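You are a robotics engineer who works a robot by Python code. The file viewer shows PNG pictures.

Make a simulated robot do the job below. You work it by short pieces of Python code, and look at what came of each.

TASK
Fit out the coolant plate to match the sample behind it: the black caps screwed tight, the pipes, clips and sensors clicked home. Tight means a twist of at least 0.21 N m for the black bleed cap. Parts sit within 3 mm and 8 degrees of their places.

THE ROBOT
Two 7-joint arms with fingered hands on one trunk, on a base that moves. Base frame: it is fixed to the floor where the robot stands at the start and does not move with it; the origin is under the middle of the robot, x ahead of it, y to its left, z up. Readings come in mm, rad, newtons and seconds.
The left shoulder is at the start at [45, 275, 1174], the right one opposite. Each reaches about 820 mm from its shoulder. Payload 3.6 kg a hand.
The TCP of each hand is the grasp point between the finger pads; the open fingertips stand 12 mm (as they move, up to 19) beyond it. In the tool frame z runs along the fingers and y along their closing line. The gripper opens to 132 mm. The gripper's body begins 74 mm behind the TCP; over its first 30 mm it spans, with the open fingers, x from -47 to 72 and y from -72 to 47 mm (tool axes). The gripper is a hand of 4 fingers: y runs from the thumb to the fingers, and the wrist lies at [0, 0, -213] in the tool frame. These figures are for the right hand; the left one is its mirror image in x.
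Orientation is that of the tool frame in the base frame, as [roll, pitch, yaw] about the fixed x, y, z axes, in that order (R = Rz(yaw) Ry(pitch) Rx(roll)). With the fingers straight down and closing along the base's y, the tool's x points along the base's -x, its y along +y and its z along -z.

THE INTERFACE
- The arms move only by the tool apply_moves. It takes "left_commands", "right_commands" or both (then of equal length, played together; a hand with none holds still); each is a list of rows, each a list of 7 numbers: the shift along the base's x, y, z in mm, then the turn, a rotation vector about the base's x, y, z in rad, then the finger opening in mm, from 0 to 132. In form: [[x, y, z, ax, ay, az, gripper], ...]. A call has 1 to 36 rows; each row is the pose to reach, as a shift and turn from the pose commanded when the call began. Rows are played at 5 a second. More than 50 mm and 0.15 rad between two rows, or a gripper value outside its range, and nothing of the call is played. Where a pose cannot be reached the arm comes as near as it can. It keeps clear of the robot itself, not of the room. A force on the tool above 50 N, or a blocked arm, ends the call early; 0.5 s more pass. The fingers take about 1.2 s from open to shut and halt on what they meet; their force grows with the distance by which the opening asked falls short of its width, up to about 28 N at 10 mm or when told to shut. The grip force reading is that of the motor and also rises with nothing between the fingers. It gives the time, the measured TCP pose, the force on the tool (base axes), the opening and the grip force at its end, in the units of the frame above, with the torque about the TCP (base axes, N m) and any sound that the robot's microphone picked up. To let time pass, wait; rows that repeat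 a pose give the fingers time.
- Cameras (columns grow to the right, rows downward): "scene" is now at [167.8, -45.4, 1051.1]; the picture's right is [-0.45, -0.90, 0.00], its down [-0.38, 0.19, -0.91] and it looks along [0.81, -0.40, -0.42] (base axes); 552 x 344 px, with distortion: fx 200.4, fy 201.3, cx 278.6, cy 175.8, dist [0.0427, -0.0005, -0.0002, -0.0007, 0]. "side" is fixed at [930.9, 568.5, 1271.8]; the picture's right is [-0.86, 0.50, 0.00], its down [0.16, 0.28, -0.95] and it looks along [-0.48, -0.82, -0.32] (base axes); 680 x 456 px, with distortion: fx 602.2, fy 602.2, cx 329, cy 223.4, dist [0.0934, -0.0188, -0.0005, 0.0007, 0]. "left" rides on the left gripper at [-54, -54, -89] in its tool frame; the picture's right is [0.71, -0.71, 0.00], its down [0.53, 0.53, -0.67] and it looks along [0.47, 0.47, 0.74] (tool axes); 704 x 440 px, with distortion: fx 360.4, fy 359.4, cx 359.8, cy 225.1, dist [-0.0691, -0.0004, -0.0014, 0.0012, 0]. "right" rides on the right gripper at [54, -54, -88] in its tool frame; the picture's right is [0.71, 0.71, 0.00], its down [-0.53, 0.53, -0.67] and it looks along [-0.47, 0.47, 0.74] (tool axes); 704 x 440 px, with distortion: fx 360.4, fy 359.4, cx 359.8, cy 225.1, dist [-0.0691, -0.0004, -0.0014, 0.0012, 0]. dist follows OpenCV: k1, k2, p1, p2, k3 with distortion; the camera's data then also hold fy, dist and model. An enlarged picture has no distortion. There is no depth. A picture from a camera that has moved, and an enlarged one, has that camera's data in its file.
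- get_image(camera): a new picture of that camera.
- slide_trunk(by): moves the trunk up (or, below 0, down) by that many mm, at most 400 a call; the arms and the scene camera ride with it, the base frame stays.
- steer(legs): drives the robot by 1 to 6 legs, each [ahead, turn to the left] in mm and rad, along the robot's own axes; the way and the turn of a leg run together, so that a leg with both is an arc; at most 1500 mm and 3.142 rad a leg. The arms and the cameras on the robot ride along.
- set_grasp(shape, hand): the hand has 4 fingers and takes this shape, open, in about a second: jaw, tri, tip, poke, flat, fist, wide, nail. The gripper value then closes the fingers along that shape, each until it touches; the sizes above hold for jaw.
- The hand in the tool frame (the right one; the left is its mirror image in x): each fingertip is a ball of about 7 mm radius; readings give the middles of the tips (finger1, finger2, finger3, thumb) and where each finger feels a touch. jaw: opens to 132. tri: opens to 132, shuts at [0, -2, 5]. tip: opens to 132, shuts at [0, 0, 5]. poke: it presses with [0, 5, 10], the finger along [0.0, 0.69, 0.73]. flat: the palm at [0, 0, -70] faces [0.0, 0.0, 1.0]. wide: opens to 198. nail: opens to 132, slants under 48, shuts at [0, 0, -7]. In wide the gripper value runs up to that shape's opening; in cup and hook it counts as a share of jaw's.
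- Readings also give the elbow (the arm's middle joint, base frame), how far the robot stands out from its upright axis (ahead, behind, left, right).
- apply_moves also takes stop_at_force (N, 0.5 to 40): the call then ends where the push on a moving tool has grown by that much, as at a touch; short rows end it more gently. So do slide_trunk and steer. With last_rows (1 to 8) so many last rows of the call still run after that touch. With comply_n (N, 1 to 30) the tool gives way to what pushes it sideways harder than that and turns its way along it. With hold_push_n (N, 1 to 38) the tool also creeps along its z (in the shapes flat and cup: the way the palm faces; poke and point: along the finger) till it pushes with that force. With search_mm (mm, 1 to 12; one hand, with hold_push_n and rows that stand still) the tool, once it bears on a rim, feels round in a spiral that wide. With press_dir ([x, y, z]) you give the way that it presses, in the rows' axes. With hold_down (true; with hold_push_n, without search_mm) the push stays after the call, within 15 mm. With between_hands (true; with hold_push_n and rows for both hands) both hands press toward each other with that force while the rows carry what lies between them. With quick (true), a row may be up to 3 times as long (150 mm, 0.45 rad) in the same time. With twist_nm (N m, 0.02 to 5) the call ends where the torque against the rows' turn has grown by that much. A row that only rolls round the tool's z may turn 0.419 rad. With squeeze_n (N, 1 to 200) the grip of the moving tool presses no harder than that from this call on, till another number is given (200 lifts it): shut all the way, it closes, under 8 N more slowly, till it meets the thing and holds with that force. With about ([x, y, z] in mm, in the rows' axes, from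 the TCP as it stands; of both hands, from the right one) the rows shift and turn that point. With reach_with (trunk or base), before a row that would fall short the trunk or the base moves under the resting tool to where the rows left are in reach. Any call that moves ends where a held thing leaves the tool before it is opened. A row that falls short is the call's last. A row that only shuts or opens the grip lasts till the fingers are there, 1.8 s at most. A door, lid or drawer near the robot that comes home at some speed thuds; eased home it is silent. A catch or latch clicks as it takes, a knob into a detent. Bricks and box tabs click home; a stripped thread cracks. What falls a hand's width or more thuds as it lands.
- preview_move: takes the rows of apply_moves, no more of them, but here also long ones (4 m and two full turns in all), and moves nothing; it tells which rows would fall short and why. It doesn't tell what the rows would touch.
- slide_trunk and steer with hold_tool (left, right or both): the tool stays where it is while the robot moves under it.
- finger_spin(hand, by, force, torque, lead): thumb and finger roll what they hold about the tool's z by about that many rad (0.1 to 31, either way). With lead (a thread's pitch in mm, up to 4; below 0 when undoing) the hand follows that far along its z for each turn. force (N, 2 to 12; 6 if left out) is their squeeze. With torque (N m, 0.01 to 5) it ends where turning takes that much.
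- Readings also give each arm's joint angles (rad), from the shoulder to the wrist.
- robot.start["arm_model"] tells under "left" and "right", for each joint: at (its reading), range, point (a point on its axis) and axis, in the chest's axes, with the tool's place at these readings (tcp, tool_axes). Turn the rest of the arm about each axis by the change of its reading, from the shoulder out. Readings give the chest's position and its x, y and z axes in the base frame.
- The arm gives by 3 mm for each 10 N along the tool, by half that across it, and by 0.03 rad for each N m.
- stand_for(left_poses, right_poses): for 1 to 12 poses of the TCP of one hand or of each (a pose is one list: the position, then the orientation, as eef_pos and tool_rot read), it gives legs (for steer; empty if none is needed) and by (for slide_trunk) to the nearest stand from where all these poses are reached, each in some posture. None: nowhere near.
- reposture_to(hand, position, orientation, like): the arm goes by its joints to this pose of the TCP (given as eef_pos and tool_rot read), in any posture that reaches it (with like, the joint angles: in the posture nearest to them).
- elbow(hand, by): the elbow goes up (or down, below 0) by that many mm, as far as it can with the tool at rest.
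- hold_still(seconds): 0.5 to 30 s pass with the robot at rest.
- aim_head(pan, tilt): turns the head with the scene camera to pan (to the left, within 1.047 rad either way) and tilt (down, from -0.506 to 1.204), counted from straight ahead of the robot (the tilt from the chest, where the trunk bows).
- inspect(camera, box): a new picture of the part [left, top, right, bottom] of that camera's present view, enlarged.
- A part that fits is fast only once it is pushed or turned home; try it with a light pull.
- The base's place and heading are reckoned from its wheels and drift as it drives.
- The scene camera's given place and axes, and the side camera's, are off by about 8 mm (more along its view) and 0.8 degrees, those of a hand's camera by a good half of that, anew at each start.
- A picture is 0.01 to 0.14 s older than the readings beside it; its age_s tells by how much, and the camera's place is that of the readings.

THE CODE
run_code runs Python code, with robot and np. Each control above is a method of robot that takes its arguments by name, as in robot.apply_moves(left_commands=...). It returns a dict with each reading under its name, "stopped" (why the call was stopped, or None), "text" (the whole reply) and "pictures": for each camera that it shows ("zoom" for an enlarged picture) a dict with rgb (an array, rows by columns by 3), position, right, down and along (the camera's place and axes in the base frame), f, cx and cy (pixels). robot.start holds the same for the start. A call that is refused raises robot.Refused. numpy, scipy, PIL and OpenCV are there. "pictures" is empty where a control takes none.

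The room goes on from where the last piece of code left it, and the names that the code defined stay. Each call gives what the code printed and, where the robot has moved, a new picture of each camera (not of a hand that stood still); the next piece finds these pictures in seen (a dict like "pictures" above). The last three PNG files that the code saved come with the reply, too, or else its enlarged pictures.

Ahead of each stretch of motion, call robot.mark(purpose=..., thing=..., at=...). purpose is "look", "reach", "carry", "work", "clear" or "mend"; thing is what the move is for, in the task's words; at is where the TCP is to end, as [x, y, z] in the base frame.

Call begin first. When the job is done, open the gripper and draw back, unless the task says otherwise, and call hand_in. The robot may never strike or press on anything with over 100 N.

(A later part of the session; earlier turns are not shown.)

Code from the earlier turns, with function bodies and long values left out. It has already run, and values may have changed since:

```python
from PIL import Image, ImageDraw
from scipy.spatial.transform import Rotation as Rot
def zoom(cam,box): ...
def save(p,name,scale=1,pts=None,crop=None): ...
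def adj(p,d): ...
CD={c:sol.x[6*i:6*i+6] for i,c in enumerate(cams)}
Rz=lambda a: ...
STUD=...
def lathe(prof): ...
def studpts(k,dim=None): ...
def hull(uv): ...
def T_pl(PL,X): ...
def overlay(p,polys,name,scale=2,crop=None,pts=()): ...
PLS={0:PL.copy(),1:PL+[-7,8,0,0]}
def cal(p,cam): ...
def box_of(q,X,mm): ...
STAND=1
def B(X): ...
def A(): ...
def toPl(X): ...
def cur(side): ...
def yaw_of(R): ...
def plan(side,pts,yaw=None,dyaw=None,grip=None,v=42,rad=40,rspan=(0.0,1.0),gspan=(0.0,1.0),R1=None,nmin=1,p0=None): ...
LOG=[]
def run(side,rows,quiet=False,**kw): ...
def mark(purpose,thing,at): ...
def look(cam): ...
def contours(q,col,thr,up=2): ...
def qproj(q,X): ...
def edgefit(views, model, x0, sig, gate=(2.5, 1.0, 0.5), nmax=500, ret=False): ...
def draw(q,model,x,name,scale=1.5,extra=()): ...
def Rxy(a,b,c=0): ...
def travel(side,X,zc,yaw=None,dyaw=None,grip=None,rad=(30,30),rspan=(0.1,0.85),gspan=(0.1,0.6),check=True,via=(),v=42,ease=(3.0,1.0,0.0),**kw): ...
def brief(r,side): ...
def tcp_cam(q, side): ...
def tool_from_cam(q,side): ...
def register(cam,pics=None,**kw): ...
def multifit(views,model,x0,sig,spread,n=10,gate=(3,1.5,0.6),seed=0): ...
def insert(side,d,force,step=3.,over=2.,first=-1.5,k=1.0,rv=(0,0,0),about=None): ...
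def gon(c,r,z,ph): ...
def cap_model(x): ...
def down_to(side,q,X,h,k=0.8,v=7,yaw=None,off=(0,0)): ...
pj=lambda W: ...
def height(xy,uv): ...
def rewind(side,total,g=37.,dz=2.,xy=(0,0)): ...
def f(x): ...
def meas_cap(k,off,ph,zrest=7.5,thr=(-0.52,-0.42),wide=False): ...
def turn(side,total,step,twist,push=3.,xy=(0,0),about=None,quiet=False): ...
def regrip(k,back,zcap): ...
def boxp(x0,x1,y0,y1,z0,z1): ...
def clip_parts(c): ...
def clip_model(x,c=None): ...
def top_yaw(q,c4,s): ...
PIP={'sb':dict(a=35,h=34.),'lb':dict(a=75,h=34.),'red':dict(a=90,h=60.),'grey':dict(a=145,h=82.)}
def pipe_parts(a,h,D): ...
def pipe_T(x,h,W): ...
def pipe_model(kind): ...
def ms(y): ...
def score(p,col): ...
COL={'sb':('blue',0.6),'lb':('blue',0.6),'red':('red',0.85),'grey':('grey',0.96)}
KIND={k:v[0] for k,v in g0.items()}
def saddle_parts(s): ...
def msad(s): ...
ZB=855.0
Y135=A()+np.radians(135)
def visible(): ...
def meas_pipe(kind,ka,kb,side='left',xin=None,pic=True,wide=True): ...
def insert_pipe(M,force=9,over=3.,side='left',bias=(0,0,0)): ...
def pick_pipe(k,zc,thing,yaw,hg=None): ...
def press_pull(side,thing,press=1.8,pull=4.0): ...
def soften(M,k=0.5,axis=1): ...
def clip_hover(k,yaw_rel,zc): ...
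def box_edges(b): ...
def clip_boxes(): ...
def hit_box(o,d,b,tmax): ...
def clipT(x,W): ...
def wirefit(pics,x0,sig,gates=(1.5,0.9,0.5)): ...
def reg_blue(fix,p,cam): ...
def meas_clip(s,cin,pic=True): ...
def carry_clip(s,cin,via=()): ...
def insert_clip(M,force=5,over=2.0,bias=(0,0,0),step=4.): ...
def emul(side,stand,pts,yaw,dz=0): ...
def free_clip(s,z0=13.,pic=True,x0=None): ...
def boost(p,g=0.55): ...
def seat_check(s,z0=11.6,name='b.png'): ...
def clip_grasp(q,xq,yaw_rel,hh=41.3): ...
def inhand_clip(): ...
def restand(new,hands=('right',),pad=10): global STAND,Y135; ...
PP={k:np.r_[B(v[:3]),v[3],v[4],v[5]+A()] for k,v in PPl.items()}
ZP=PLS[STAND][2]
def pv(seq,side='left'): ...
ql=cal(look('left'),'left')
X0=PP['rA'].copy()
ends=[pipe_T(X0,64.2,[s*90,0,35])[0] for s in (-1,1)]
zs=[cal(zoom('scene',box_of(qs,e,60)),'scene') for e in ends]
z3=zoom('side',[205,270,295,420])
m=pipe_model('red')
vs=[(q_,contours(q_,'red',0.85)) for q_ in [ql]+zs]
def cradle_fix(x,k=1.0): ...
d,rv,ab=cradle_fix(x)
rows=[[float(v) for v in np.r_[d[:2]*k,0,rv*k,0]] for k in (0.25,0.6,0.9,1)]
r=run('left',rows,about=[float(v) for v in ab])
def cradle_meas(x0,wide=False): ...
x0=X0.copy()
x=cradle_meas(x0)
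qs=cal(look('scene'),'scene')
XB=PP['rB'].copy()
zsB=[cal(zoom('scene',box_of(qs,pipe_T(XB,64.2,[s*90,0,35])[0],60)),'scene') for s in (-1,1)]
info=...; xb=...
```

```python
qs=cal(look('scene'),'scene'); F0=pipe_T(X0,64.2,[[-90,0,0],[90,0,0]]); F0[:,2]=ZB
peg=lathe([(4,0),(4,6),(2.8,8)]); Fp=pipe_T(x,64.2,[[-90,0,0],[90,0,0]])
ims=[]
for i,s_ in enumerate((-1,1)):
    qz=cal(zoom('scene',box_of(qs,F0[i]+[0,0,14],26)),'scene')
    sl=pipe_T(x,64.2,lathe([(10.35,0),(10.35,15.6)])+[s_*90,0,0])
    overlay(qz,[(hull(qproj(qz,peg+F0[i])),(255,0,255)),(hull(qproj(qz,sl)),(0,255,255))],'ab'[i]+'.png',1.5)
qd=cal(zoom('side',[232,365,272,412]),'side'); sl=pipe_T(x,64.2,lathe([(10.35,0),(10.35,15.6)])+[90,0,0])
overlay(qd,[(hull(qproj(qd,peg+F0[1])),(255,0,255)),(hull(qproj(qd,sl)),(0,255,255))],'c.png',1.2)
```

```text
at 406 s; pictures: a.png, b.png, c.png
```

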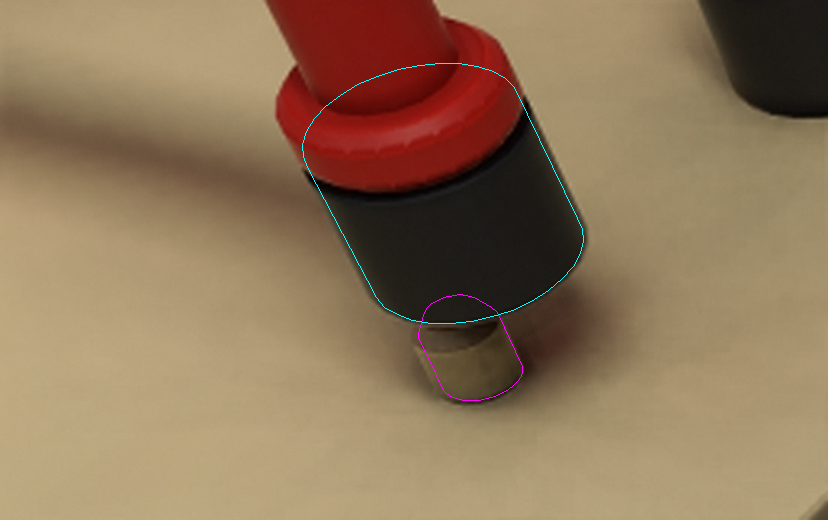

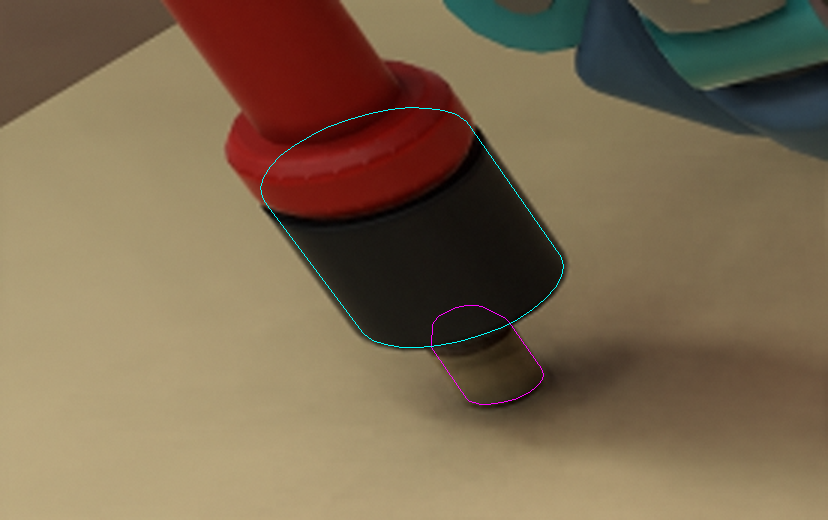

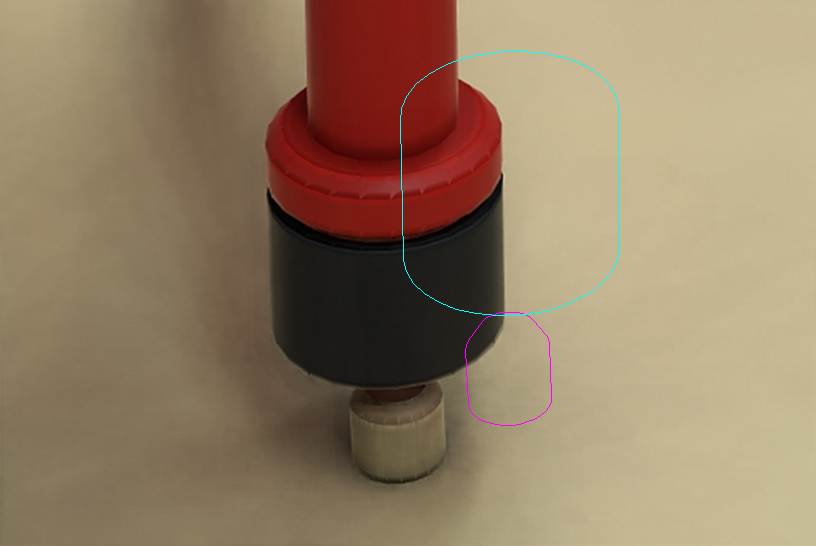

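```python
P,R=cur('left'); ab=[float(v) for v in pipe_T(x,64.2,[0,0,64.2])[0]-P]; d=Rz(A())@[-0.8,5.1,0]
rows=[[float(d[0]*k),float(d[1]*k),float(z_),0,0,-0.012*k,0.] for k,z_ in ((0.2,0),(0.55,0),(0.85,-0.3),(1,-1.5),(1,-4),(1,-7),(1,-9.5),(1,-11))]
mark('mend','red pipe',P+d-[0,0,11]); r=run('left',rows,about=ab)
x0=X0.copy(); x0[2]+=3; x=cradle_meas(x0)
```

```text
t=408.0 left pl=[ 94.62 346.27  44.77] yaw=133.04 tilt=[-57.9  23.9] F=[0.6, 0.0, -0.2] M=[0.0, -0.02, -0.01] w=3.4 gf=14.1
   tips=[[-5.9, 0.1, 3.6], [-0.7, 6.2, 5.0], [6.2, 0.2, 3.8], [-0.2, -6.4, 4.9]] q=[0.534, 1.754, -1.417, 1.726, -1.347, 0.639, 1.068] stop=None ['left_touch: [[-16.2, -4.7, -11.3], -, -, -]']
feet off pegs [array([-0.49,  1.45,  3.29]), array([-0.55,  1.44,  5.11])] bar [ 93.88 340.77  56.46] 0.102
at 408 s; pictures: scene, left, side, a.png, b.png, c.png
```

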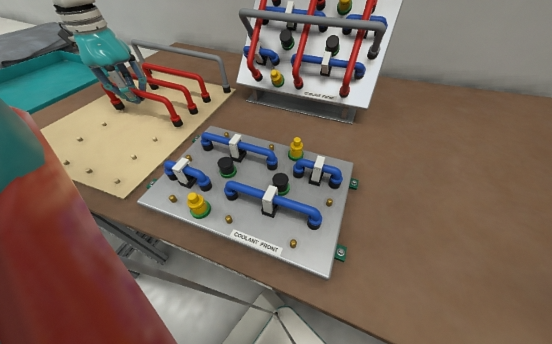

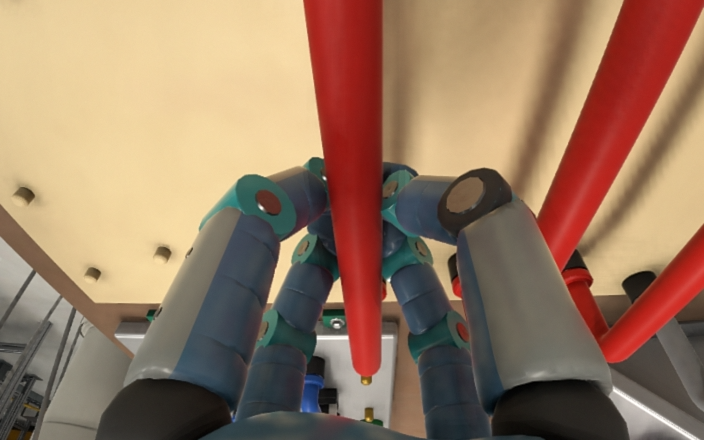

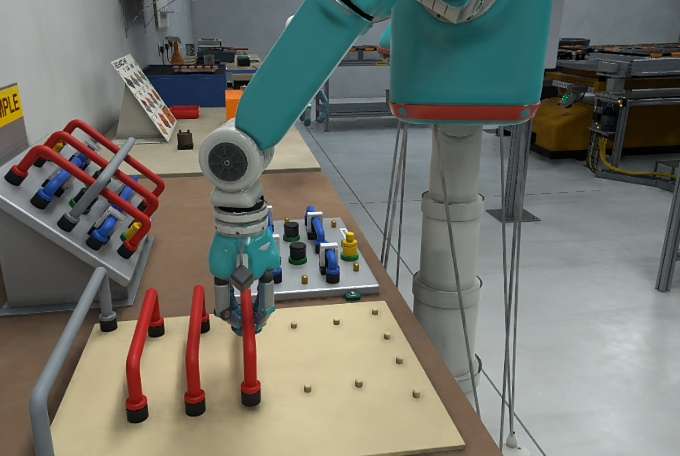

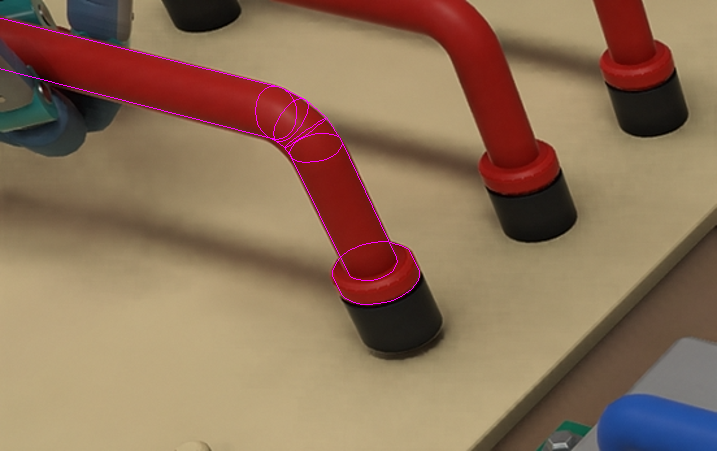

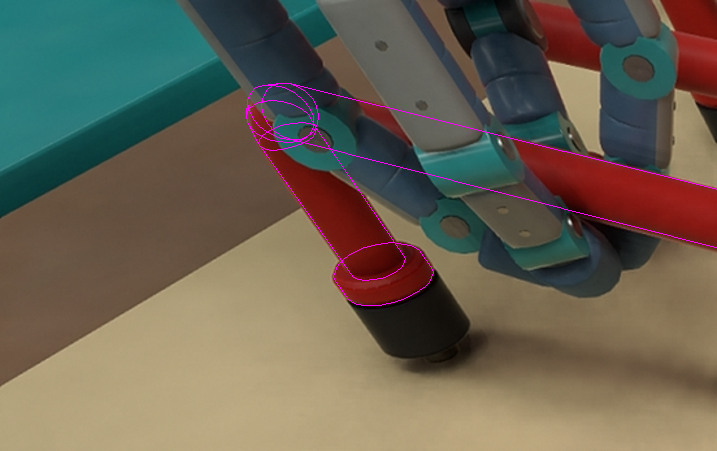

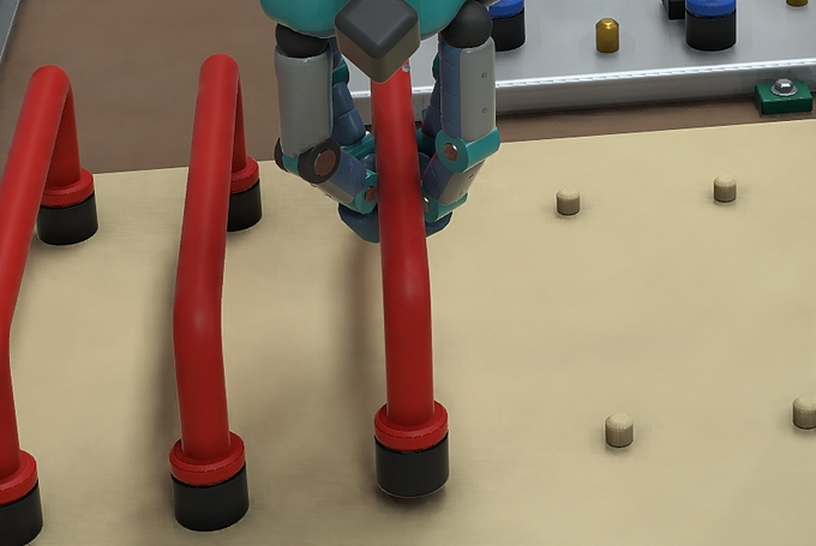

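```python
for i,r_ in enumerate(LOG):
    if 'left_eef_pos' in r_ and r_.get('left_touch') and r_['left_width']<30 and r_['t']<330:
        print(i,r_['t'],np.round(r_['left_eef_pos'],1),'z-bar',round(r_['left_eef_pos'][2]-855-36.2,1),'w',r_['left_width'],r_['left_finger_force'],[t_[2] for t_ in r_['left_fingertips']],[round(float(np.hypot(t_[0],t_[1])),1) for t_ in r_['left_fingertips']],str(r_['left_touch'])[:110])
```

```text
88 242.7 [610.  -25.8 896.8] z-bar 5.6 w 18.1 13.8 [4.8, 3.6, 5.0, 3.5] [16.1, 16.2, 13.6, 13.9] [[-12.7, -2.8, 4.5], [3.1, 13.1, 3.9], [11.9, 2.7, 3.4], [-2.6, -11.8, 4.0]]
89 246.0 [ 519.9 -295.   924.1] z-bar 32.9 w 18.1 20.4 [4.9, 5.0, 4.7, 3.5] [14.9, 15.4, 14.1, 13.9] [[-13.4, -2.0, 4.0], [1.7, 13.9, 3.1], [11.1, 1.4, 3.3], [-1.2, -11.0, 4.0]]
90 248.7 [ 522.  -296.3  902.8] z-bar 11.6 w 18.7 20.4 [5.0, 5.0, 3.6, 3.8] [15.4, 15.4, 12.5, 13.4] [[-12.5, -2.2, 2.9], [1.7, 12.7, 3.4], [10.6, 2.6, 2.7], [-1.5, -11.0, 2.4]]
91 249.8 [ 522.  -296.2  902.4] z-bar 11.2 w 18.7 20.2 [5.0, 5.0, 3.6, 3.8] [15.4, 15.4, 12.5, 13.4] [[-12.3, -2.0, 3.1], [2.2, 12.5, 2.6], [11.4, 2.5, 2.9], [-1.7, -10.9, 3.1]]
92 251.3 [ 521.8 -296.   903.3] z-bar 12.1 w 18.4 19.5 [5.0, 5.0, 4.2, 4.9] [15.4, 15.4, 13.1, 13.3] [[-13.4, -2.2, 3.0], [2.2, 12.1, 2.9], [10.9, 1.7, 3.2], [-1.5, -10.8, 4.7]]
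96 258.3 [476.9 -35.4 896.9] z-bar 5.7 w 20.1 13.7 [4.0, 5.4, 4.4, 4.4] [16.1, 15.1, 15.8, 14.8] [[-12.6, -3.4, 4.1], [2.9, 11.9, 4.5], [13.1, 3.0, 4.4], [-2.6, -12.3, 5.6]]
97 262.1 [ 464.5 -451.9  925.4] z-bar 34.2 w 20.1 19.7 [3.8, 4.1, 2.1, 3.4] [15.4, 13.3, 14.8, 14.4] [[-13.5, -3.7, 4.2], [1.8, 12.2, 3.7], [12.9, 1.6, 3.6], [-2.1, -11.8, 3.8]]
98 264.7 [ 463.6 -448.3  906.2] z-bar 15.0 w 20.2 19.8 [3.8, 4.1, 2.1, 3.4] [15.4, 13.3, 14.8, 14.4] [[-12.3, -3.0, 3.6], [2.1, 11.6, 3.6], [12.6, 2.0, 3.2], [-1.2, -12.6, 4.0]]
99 265.4 [ 463.7 -448.4  905.7] z-bar 14.5 w 20.2 20.1 [3.8, 4.1, 2.1, 3.4] [15.4, 13.3, 14.8, 14.4] [[-13.1, -3.3, 4.5], [2.1, 12.3, 3.9], [13.3, 2.2, 2.8], [-1.6, -12.3, 4.5]]
100 266.9 [ 463.7 -448.3  906.5] z-bar 15.3 w 20.2 19.4 [3.8, 4.1, 3.7, 3.4] [15.4, 13.3, 14.7, 14.4] [[-12.8, -2.9, 3.8], [2.6, 12.0, 3.8], [13.2, 1.4, 4.3], [-2.5, -11.8, 3.8]]
101 268.2 [ 463.6 -448.4  905.8] z-bar 14.6 w 20.3 19.9 [3.8, 4.1, 3.7, 3.4] [15.4, 13.3, 14.7, 14.4] [[-12.8, -3.3, 3.4], [1.9, 11.9, 4.2], [13.4, 2.3, 4.5], [-1.8, -12.2, 4.9]]
105 275.8 [552.   -3.9 897. ] z-bar 5.8 w 21.7 14.0 [4.0, 4.6, 3.9, 3.9] [16.2, 16.3, 15.2, 15.4] [[-13.1, -2.7, 3.0], [2.9, 12.5, 3.1], [12.0, 3.3, 4.0], [-2.8, -12.1, 3.9]]
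106 279.6 [ 401.8 -365.1  924.3] z-bar 33.1 w 22.3 19.7 [2.6, 4.0, 4.4, 3.7] [14.6, 15.0, 14.3, 14.1] [[-13.5, -3.1, 2.8], [2.1, 12.8, 3.0], [11.8, 2.4, 3.1], [-1.2, -11.8, 2.9]]
107 282.1 [ 398.8 -366.9  903.3] z-bar 12.1 w 22.5 19.5 [2.6, 3.5, 4.4, 2.7] [14.6, 14.9, 14.3, 13.8] [[-13.3, -1.4, 2.5], [1.6, 12.2, 3.0], [11.0, 1.7, 3.2], [-1.4, -12.4, 3.2]]
108 282.8 [ 399.3 -367.5  901.8] z-bar 10.6 w 22.6 19.9 [2.6, 3.5, 4.4, 2.7] [14.6, 14.9, 14.3, 13.8] [[-12.0, -2.0, 1.6], [2.2, 11.8, 1.5], [11.6, 2.6, 3.0], [-1.8, -12.5, 2.9]]
109 283.9 [ 399.4 -367.4  904.1] z-bar 12.9 w 22.6 20.2 [2.6, 3.5, 4.4, 2.7] [14.6, 14.9, 14.3, 13.8] [[-11.5, -2.5, 3.8], [1.9, 11.4, 2.7], [12.6, 1.8, 2.6], [-2.0, -11.8, 2.7]]
113 291.3 [522.5  84.3 895.9] z-bar 4.7 w 20.3 14.2 [3.7, 4.3, 4.6, 4.3] [15.2, 15.9, 13.6, 14.5] [[-13.4, -2.6, 3.7], [2.6, 13.3, 2.9], [12.4, 2.5, 3.8], [-3.1, -11.8, 3.6]]
114 294.6 [ 458.5 -212.7  927.1] z-bar 35.9 w 20.2 20.2 [3.7, 3.2, 4.7, 4.2] [15.2, 14.4, 13.1, 14.2] [[-12.4, -1.6, 3.0], [2.1, 13.4, 2.5], [11.6, 1.8, 2.8], [-1.7, -11.5, 3.6]]
115 297.7 [ 458.  -211.1  902.4] z-bar 11.2 w 20.2 20.3 [4.3, 3.2, 4.7, 4.2] [13.4, 15.3, 13.1, 14.2] [[-12.3, -1.7, 2.6], [1.5, 13.2, 2.3], [11.4, 1.7, 2.9], [-1.4, -11.0, 2.4]]
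116 298.8 [ 458.  -212.1  902.2] z-bar 11.0 w 20.4 19.8 [4.3, 3.2, 4.7, 4.7] [13.4, 15.3, 13.1, 12.8] [[-11.9, -2.0, 3.0], [2.2, 13.3, 1.7], [10.7, 2.1, 2.6], [-2.1, -10.9, 1.7]]
117 300.3 [ 458.  -211.9  902.7] z-bar 11.5 w 20.2 20.0 [4.3, 3.2, 4.7, 4.7] [13.4, 15.3, 13.1, 12.8] [[-12.1, -1.6, 2.5], [2.6, 13.0, 1.7], [11.0, 1.9, 3.0], [-2.6, -11.0, 2.8]]
118 301.4 [ 458.2 -211.6  903.1] z-bar 11.9 w 20.2 20.1 [4.3, 3.2, 4.7, 4.7] [13.4, 15.3, 13.1, 12.8] [[-12.6, -1.4, 3.6], [2.0, 12.1, 2.4], [10.9, 2.6, 2.3], [-1.9, -11.4, 3.4]]
at 408 s; pictures: none, as the robot has not moved
```

```python
d=Rz(A())@[0.4,-1.2,0]
r=run('left',[[float(d[0]*k),float(d[1]*k),float(z_),0,0,0,g] for k,z_,g in ((0.6,-2.5,0.),(1,-5.5,0.),(1,-6.5,0.),(1,-6.5,40.))],quiet=True); brief(r,'left')
P,R=cur('left'); T=np.r_[X0[:2],ZB+64.2+6.3]
rows=plan('left',[T],yaw=Y135,v=7,grip=38); r=run('left',rows)
x=cradle_meas(X0.copy()); print('tcp over bar',tcp_cam(cal(look('left'),'left'),'left')-pipe_T(x,64.2,[0,0,64.2])[0], cur('left')[0]-T)
```

```text
t=409.6 left pl=[ 94.71 345.77  38.47] yaw=133.04 tilt=[-57.9  23.9] F=[0.1, 1.1, -0.1] M=[0.03, 0.0, 0.03] w=38.0 gf=0.0
   tips=[[-26.0, 0.4, 4.4], [0.3, 25.7, 5.6], [26.1, 0.2, 4.7], [0.2, -25.9, 5.6]] q=[0.529, 1.737, -1.421, 1.714, -1.36, 0.63, 1.075] stop=None []
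t=410.8 left pl=[ 94.52 339.14  57.67] yaw=135.15 tilt=[ 4.2 -2.1] F=[0.1, -0.3, -0.2] M=[0.04, 0.02, -0.03] w=36.7 gf=0.1
   tips=[[-26.0, 0.4, 4.4], [0.3, 25.7, 5.6], [26.1, 0.2, 4.7], [-0.5, -25.2, 5.7]] q=[0.571, 1.778, -1.41, 1.805, -1.51, 0.7, 1.281] stop=None []
feet off pegs [array([-1.53, -0.98,  0.66]), array([-1.83, -0.98,  0.12])] bar [ 93.8  339.19  52.66] 0.112
tcp over bar [ 0.78 -0.99  4.93] [-1.01 -0.63 -0.9 ]
at 411 s; pictures: scene, left, side, a.png, b.png, c.png
```

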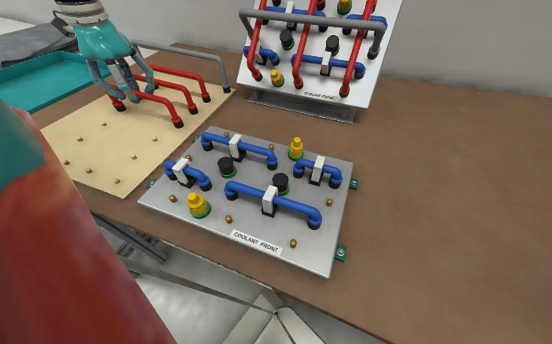

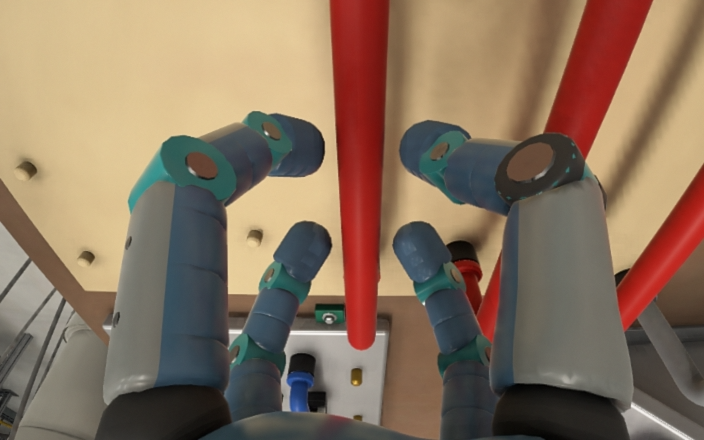

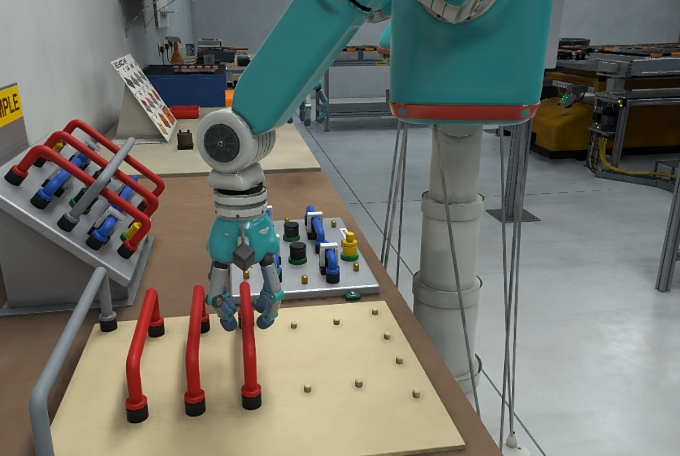

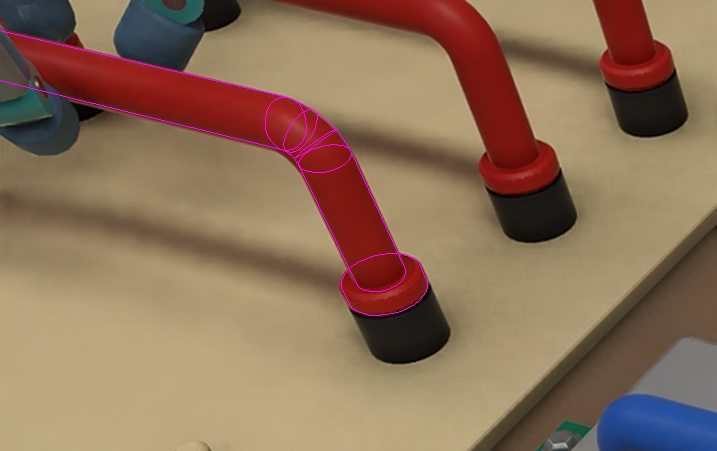

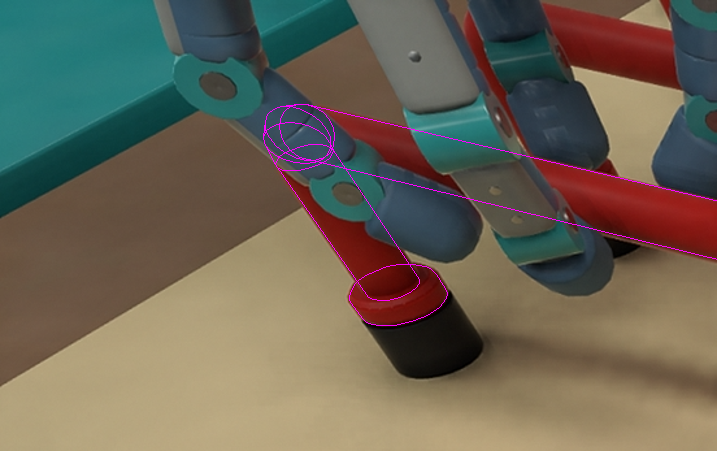

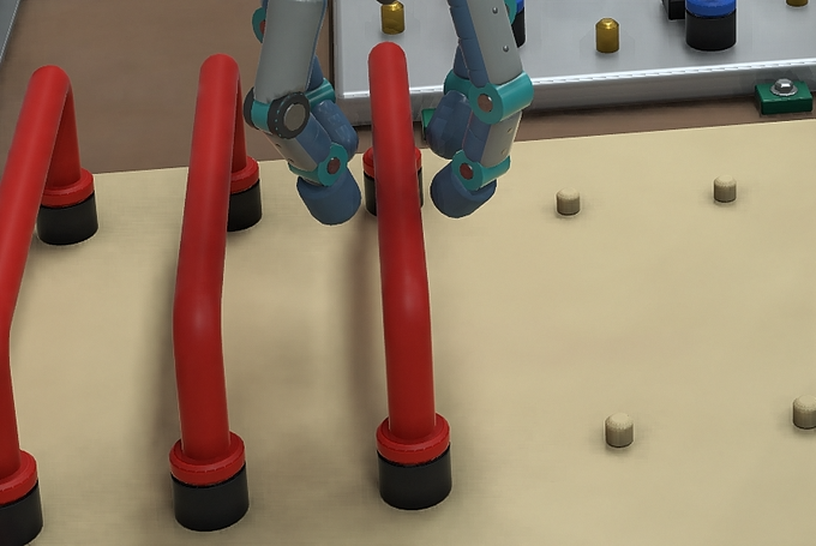

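```python
mark('reach','red pipe',cur('left')[0]+[0,0,1.2]); e=Rz(A())@[-0.5,0.6,1.3]
r=run('left',[[float(e[0]),float(e[1]),float(e[2]),0,0,0,g] for g in (32.,0.,0.)],squeeze_n=14)
x=cradle_meas(X0.copy()); print('tcp over bar',tcp_cam(cal(look('left'),'left'),'left')-pipe_T(x,64.2,[0,0,64.2])[0])
```

```text
t=412.2 left pl=[ 95.98 340.89  58.07] yaw=135.15 tilt=[ 4.2 -2.1] F=[-0.4, -0.6, 0.6] M=[0.01, -0.01, 0.02] w=18.9 gf=13.7
   tips=[[-15.5, -0.1, 5.3], [0.3, 16.1, 5.2], [14.5, 0.1, 4.6], [-0.3, -14.9, 5.5]] q=[0.571, 1.78, -1.41, 1.806, -1.508, 0.698, 1.279] stop=None ['left_mean force: [-0.08, -0.4, 0.37]', 'left_touch: [[-13.2, -2.7, 5.8], [3.4, 13.0, 4.1], [12.0, 2.6, 4.0], [-2.9, -11.8, 5.5]]']
feet off pegs [array([-0.39, -0.77,  1.56]), array([-0.34, -0.78,  0.04])] bar [ 93.87 339.74  53.06] 0.104
tcp over bar [ 0.98 -0.51  5.43]
at 412 s; pictures: scene, left, side, a.png, b.png, c.png
```

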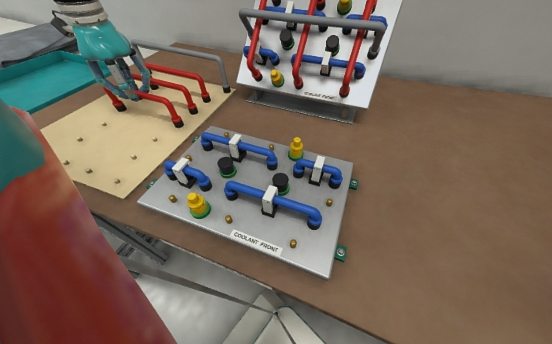

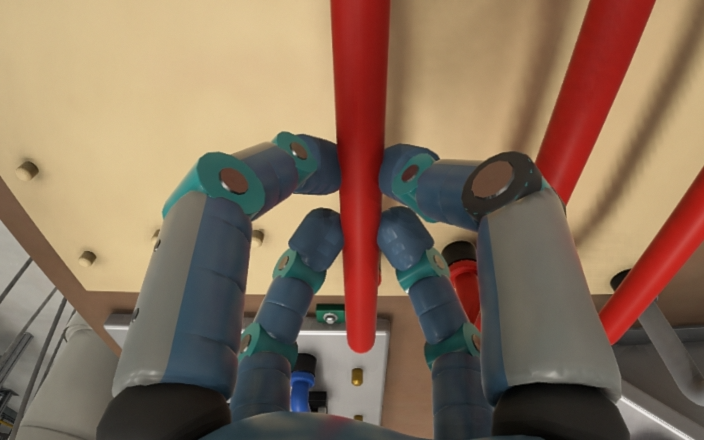

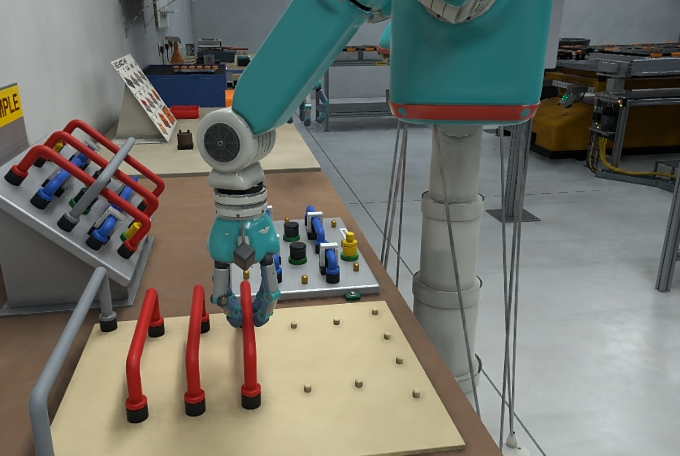

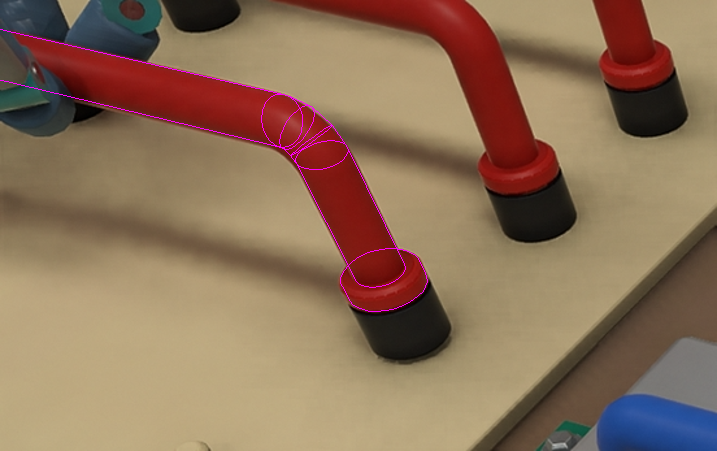

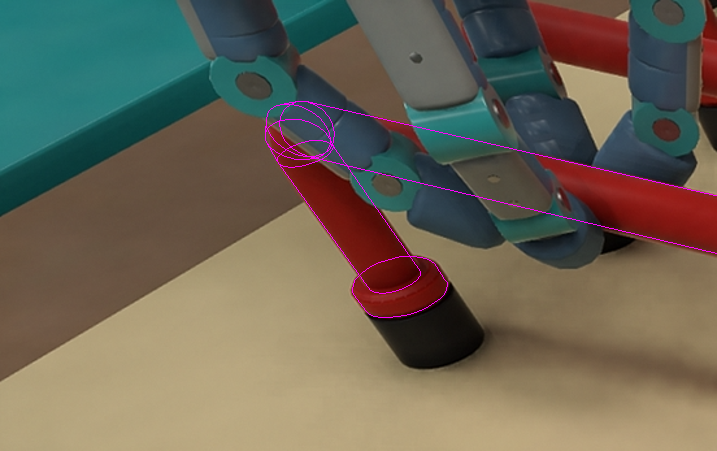

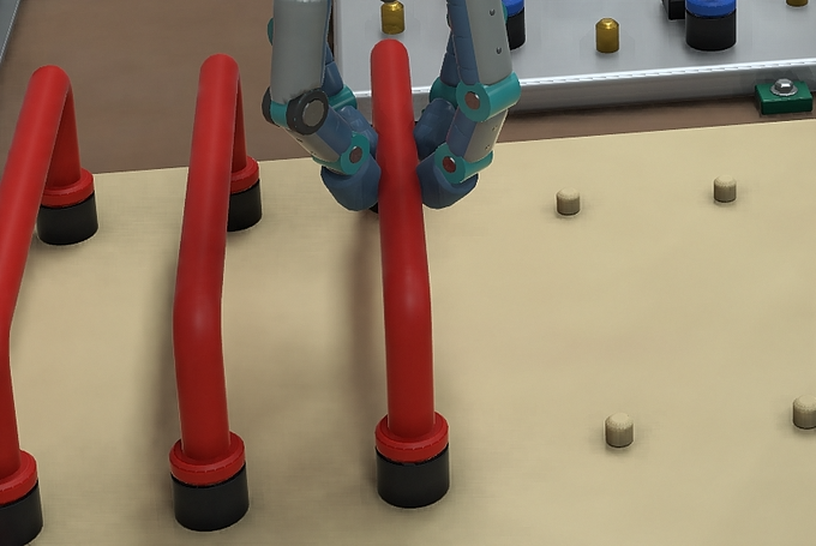

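```python
def carry_red(Yt,X0):
    mark('carry','red pipe',B([0,Yt,69.5]))
    via=[B([min(X0,130)-10,max(Yt+110,200),142])]
    return travel('left',B([0,Yt,64.2+24.5]),ZP+142,dyaw=(A()+np.radians(45)-yaw_of(cur('left')[1])+np.pi)%(2*np.pi)-np.pi,rad=(22,15),rspan=(0.2,0.82),via=via,v=38,squeeze_n=18)
r=carry_red(-110,95); M=meas_pipe('red','r3f','r3b')
```

```text
t=417.5 left pl=[  -0.24 -110.54   90.27] yaw=45.14 tilt=[1.7 5.1] F=[0.6, -0.4, 0.1] M=[0.0, 0.02, -0.04] w=19.6 gf=18.1
   tips=[[-15.5, -0.1, 5.3], [0.4, 16.3, 3.5], [14.5, 0.4, 4.6], [-0.4, -13.1, 3.1]] q=[1.07, 0.731, -1.407, 2.121, -2.002, 1.454, 1.168] stop=None ['left_touch: [[-13.1, -2.3, 4.5], [2.0, 13.2, 4.0], [11.8, 1.8, 4.0], [-1.4, -10.6, 3.8]]']
reg left [ 0.14 -0.04 -1.13] [-0.6 -0.3  0.7] inl 91 / 160 studs 2
reg scene [ 0.83  0.06 -1.66] [0.1 1.3 1.9] inl 430 / 723 studs 6
r3f [-3.51 -0.78 24.68] r3b [-3.59 -0.71 19.37] rv(plate) [ 18.8 -29.5  -0.7] n [350, 350, 350, 350] mad 0.193 sd [0.12 0.05 0.21] [1.9 2.9 0.4]
at 417 s; pictures: scene, left, side, a.png, b.png, c.png
```

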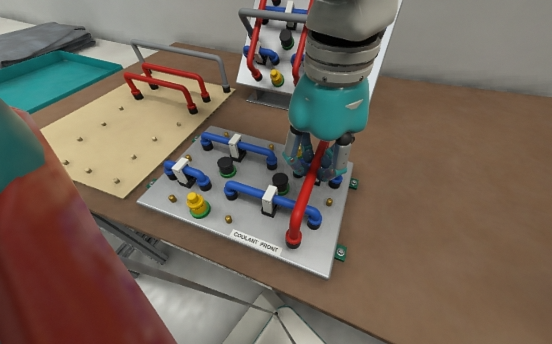

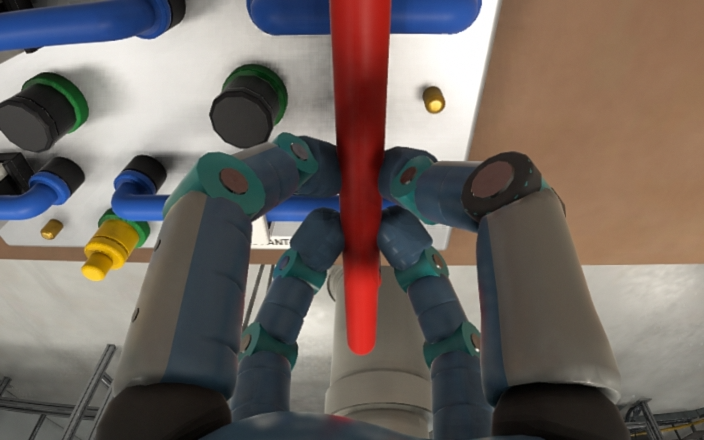

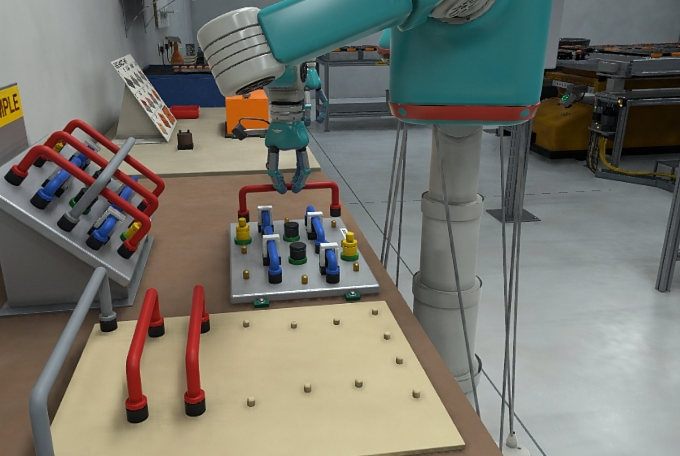

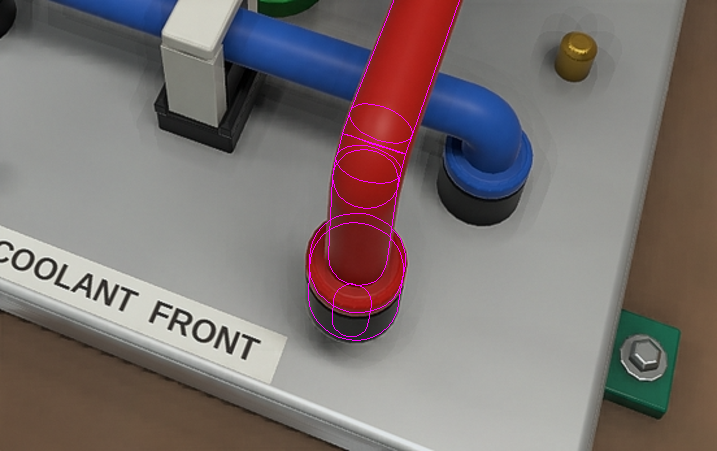

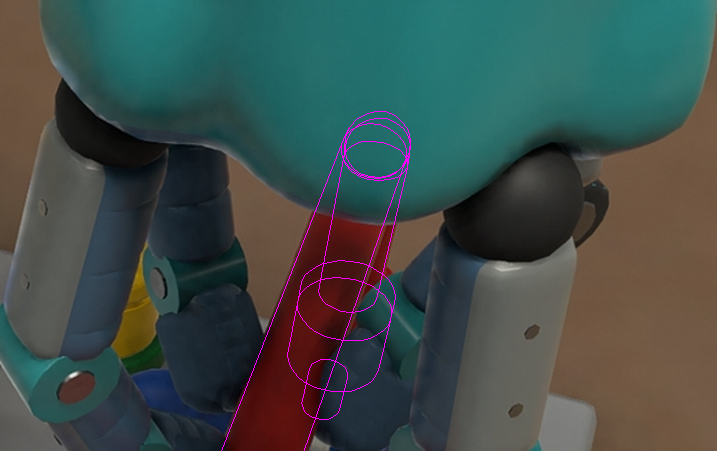

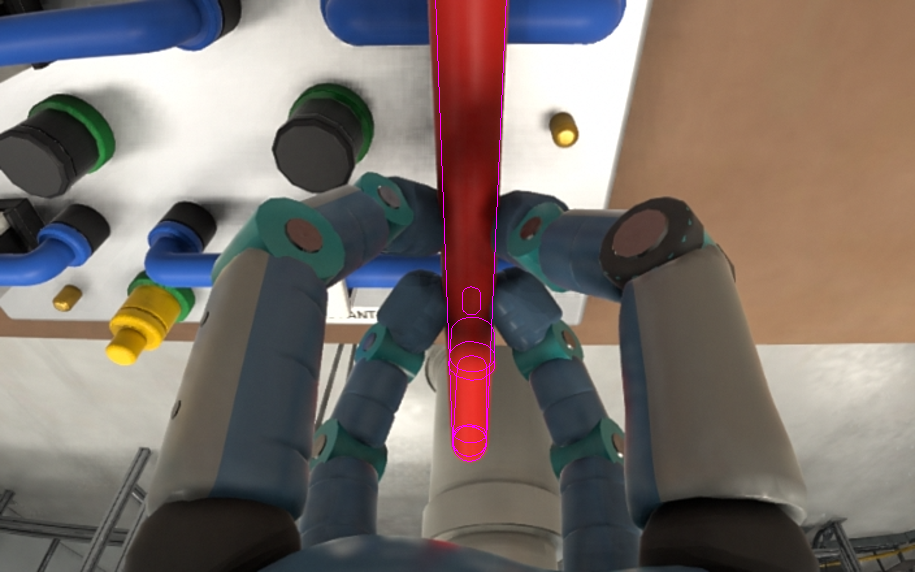

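```python
def cal(p,cam):
    q=adj(p,CD[cam])
    if cam=='side' and STAND!=1:
        Rm=Rz(PLS[STAND][3]-PLS[1][3]); q=dict(q); q['position']=Rm@(np.array(q['position'])-PLS[1][:3])+PLS[STAND][:3]
        for k in ('right','down','along'): q[k]=Rm@np.array(q[k])
    return q
def meas_pipe2(kind,ka,kb,xin=None,pic=True,gate=(3,1.5,0.8,0.5),sig=(2,2,2,0.04,0.04,0.02),use_left=True):
    side='left'; p=look(side); zz=zoom(side,[230,150,490,400]); h=PIP[kind]['h']; a=PIP[kind]['a']
    fr=register(side,ks=visible(),pics=[p,zz],sig=(1.5,1.5,1,0.002,0.002,0.002),gate=(3,1.5,0.8,0.5)); fh=register('scene',ks=visible())
    sp=[zoom('side',[222,195,308,305]),zoom('side',[295,195,381,305])]
    fs=register('side',ks=visible(),pics=sp,sig=(1.5,1.5,1.5,0.001,0.001,0.002))
    q1,q2=fr(p),fr(zz); P=tcp_cam(q1,side); R=tool_from_cam(q1,side)
    Ta,Tb=B([*STUD[ka],0]),B([*STUD[kb],0]); ty=np.arctan2(*(Tb-Ta)[1::-1]); Tc=(Ta+Tb)/2
    if xin is None:
        dy=(yaw_of(R)+np.pi/4-ty+np.pi/4)%(np.pi/2)-np.pi/4; x0=np.r_[P+R@[0,0,4.5]-[0,0,h],0,0,ty+dy]
    else: x0=xin
    qs=cal(look('scene'),'scene'); qd=cal(look('side'),'side'); m=pipe_model(kind)
    ends=[pipe_T(x0,h,[s*a,0,h*0.5])[0] for s in (-1,1)]
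    zs=[fh(zoom('scene',box_of(qs,e,max(42,h*0.75)))) for e in ends]
    zd=[fs(zoom('side',box_of(qd,e,max(42,h*0.8)))) for e in ends]
    col,thr=COL[kind]; vs=[(q,contours(q,col,thr)) for q in ([q1,q2] if use_left else [])+zs+zd]
    x,info=edgefit(vs,m,x0,sig,gate=gate,nmax=350)
    F=pipe_T(x,h,[[-a,0,0],[a,0,0]]); Rp=Rxy(x[3],x[4])@Rz(x[5]); rv=Rot.from_matrix(Rz(ty)@Rp.T).as_rotvec()
    print(ka,toPl(F[0])-[*STUD[ka],0],kb,toPl(F[1])-[*STUD[kb],0],'rv(plate)',np.round(Rz(-A())@rv*1000,1),'n',info['n'],'mad',info['mad'],'tcp-bar',Rz(-A())@(P-pipe_T(x,h,[0,0,h])[0]))
    ex=[T_pl(PLS[STAND],studpts(k)+[*STUD[k],0]) for k in (ka,kb)]+[pipe_T(x,h,lathe([(10.35,0),(10.35,15.6)])+[s*a,0,0]) for s in (-1,1)]
    if pic:
        draw(zs[0],m,x,'a.png',1.3,extra=ex); draw(zd[0],m,x,'t1.png',1,extra=ex); draw(zd[1],m,x,'t2.png',1,extra=ex)
        i1,i2=Image.open('t1.png'),Image.open('t2.png'); im=Image.new('RGB',(i1.width+i2.width,i1.height)); im.paste(i2,(0,0)); im.paste(i1,(i2.width,0)); im.save('b.png')
        draw(q2,m,x,'c.png',1.2,extra=ex)
    c=F.mean(0); return dict(d=Tc-c,rv=rv,about=c-P,x=x,F=F,views=(q1,q2,zs,zd))
M=meas_pipe2('red','r3f','r3b')
```

```text
reg left [ 0.17  0.01 -1.15] [-0.7 -0.3  0.6] inl 92 / 160 studs 2
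reg scene [ 0.87  0.08 -1.68] [0.1 1.3 1.9] inl 422 / 724 studs 6
reg side [ 1.85 -0.93 -0.86] [ 0.1 -0.5  0.7] inl 126 / 413 studs 6
r3f [-3.12 -0.81 24.31] r3b [-3.14 -0.7  21.81] rv(plate) [ 19.1 -13.9  -0.7] n [350, 350, 350, 350, 35, 67] mad 0.167 tcp-bar [ 0.84 -0.49  3.9 ]
at 417 s; pictures: t2.png, b.png, c.png
```

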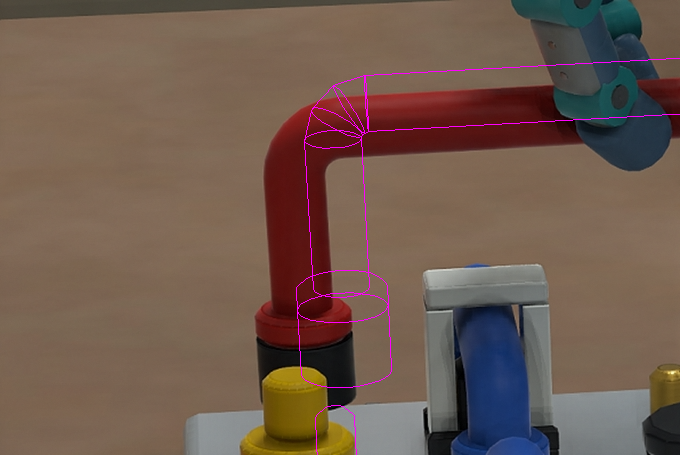

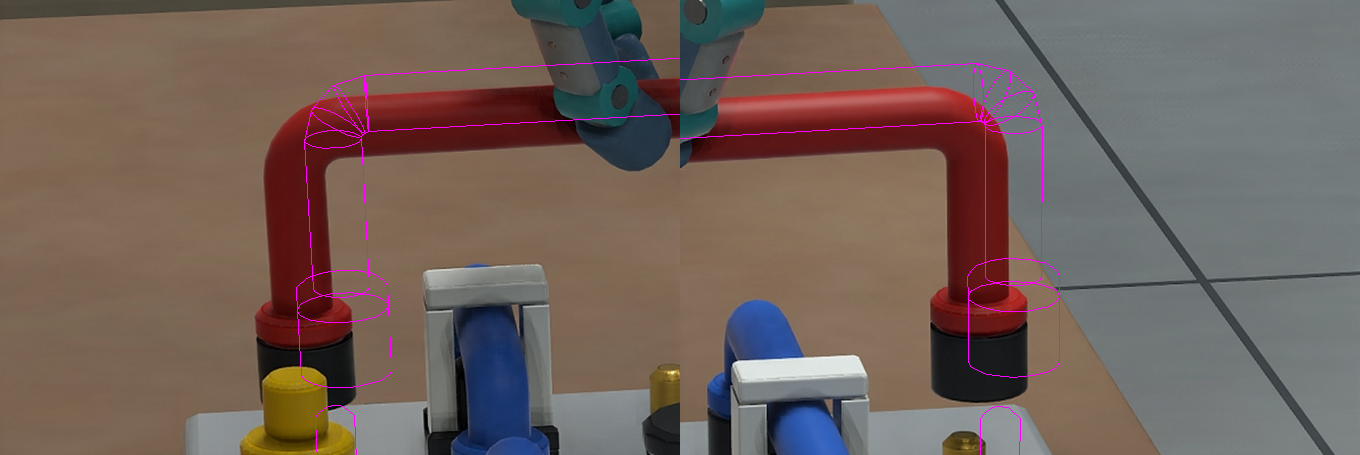

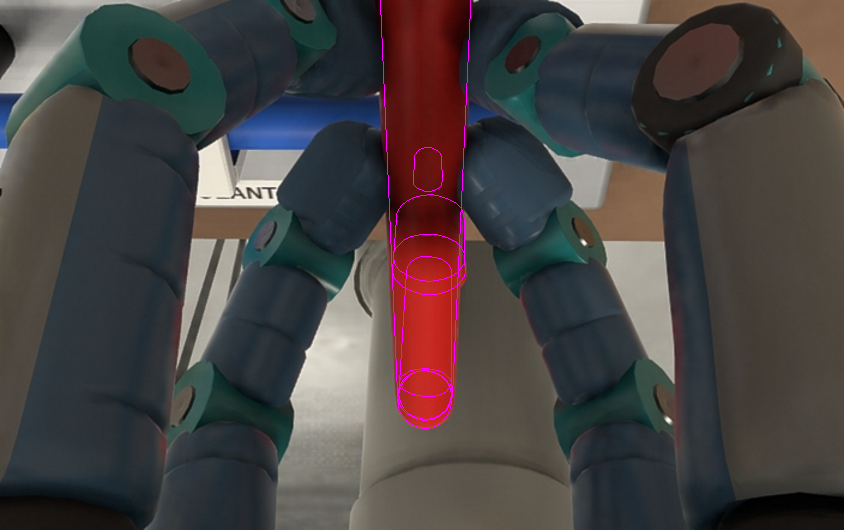

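```python
print({k:np.round(v,3) for k,v in PLS.items()})
def cal(p,cam):
    q=adj(p,CD[cam])
    if cam=='side' and STAND!=0:
        Rm=Rz(PLS[STAND][3]-PLS[0][3]); q=dict(q); q['position']=Rm@(np.array(q['position'])-PLS[0][:3])+PLS[STAND][:3]
        for k in ('right','down','along'): q[k]=Rm@np.array(q[k])
    return q
M=meas_pipe2('red','r3f','r3b')
```

```text
{0: array([ 468.62, -338.68,  865.54,   -0.37]), 1: array([ 460.21, -331.47,  865.66,   -0.37]), 2: array([ 459.84, -331.53,  865.87,   -0.37]), 3: array([ 458.94, -334.6 ,  866.93,   -0.37])}
reg left [ 0.17  0.05 -1.14] [-0.7 -0.3  0.4] inl 101 / 160 studs 2
reg scene [ 0.79  0.02 -1.72] [0.2 1.1 1.9] inl 430 / 724 studs 6
reg side [5.6  4.75 1.41] [ 1.2 -0.5 -1.2] inl 444 / 929 studs 8
r3f [-3.74 -0.05 24.5 ] r3b [-3.79 -0.09 20.28] rv(plate) [  7.3 -23.4   0.2] n [350, 350, 350, 350, 350, 350] mad 0.194 tcp-bar [ 0.87 -0.47  4.57]
at 417 s; pictures: t2.png, b.png, c.png
```

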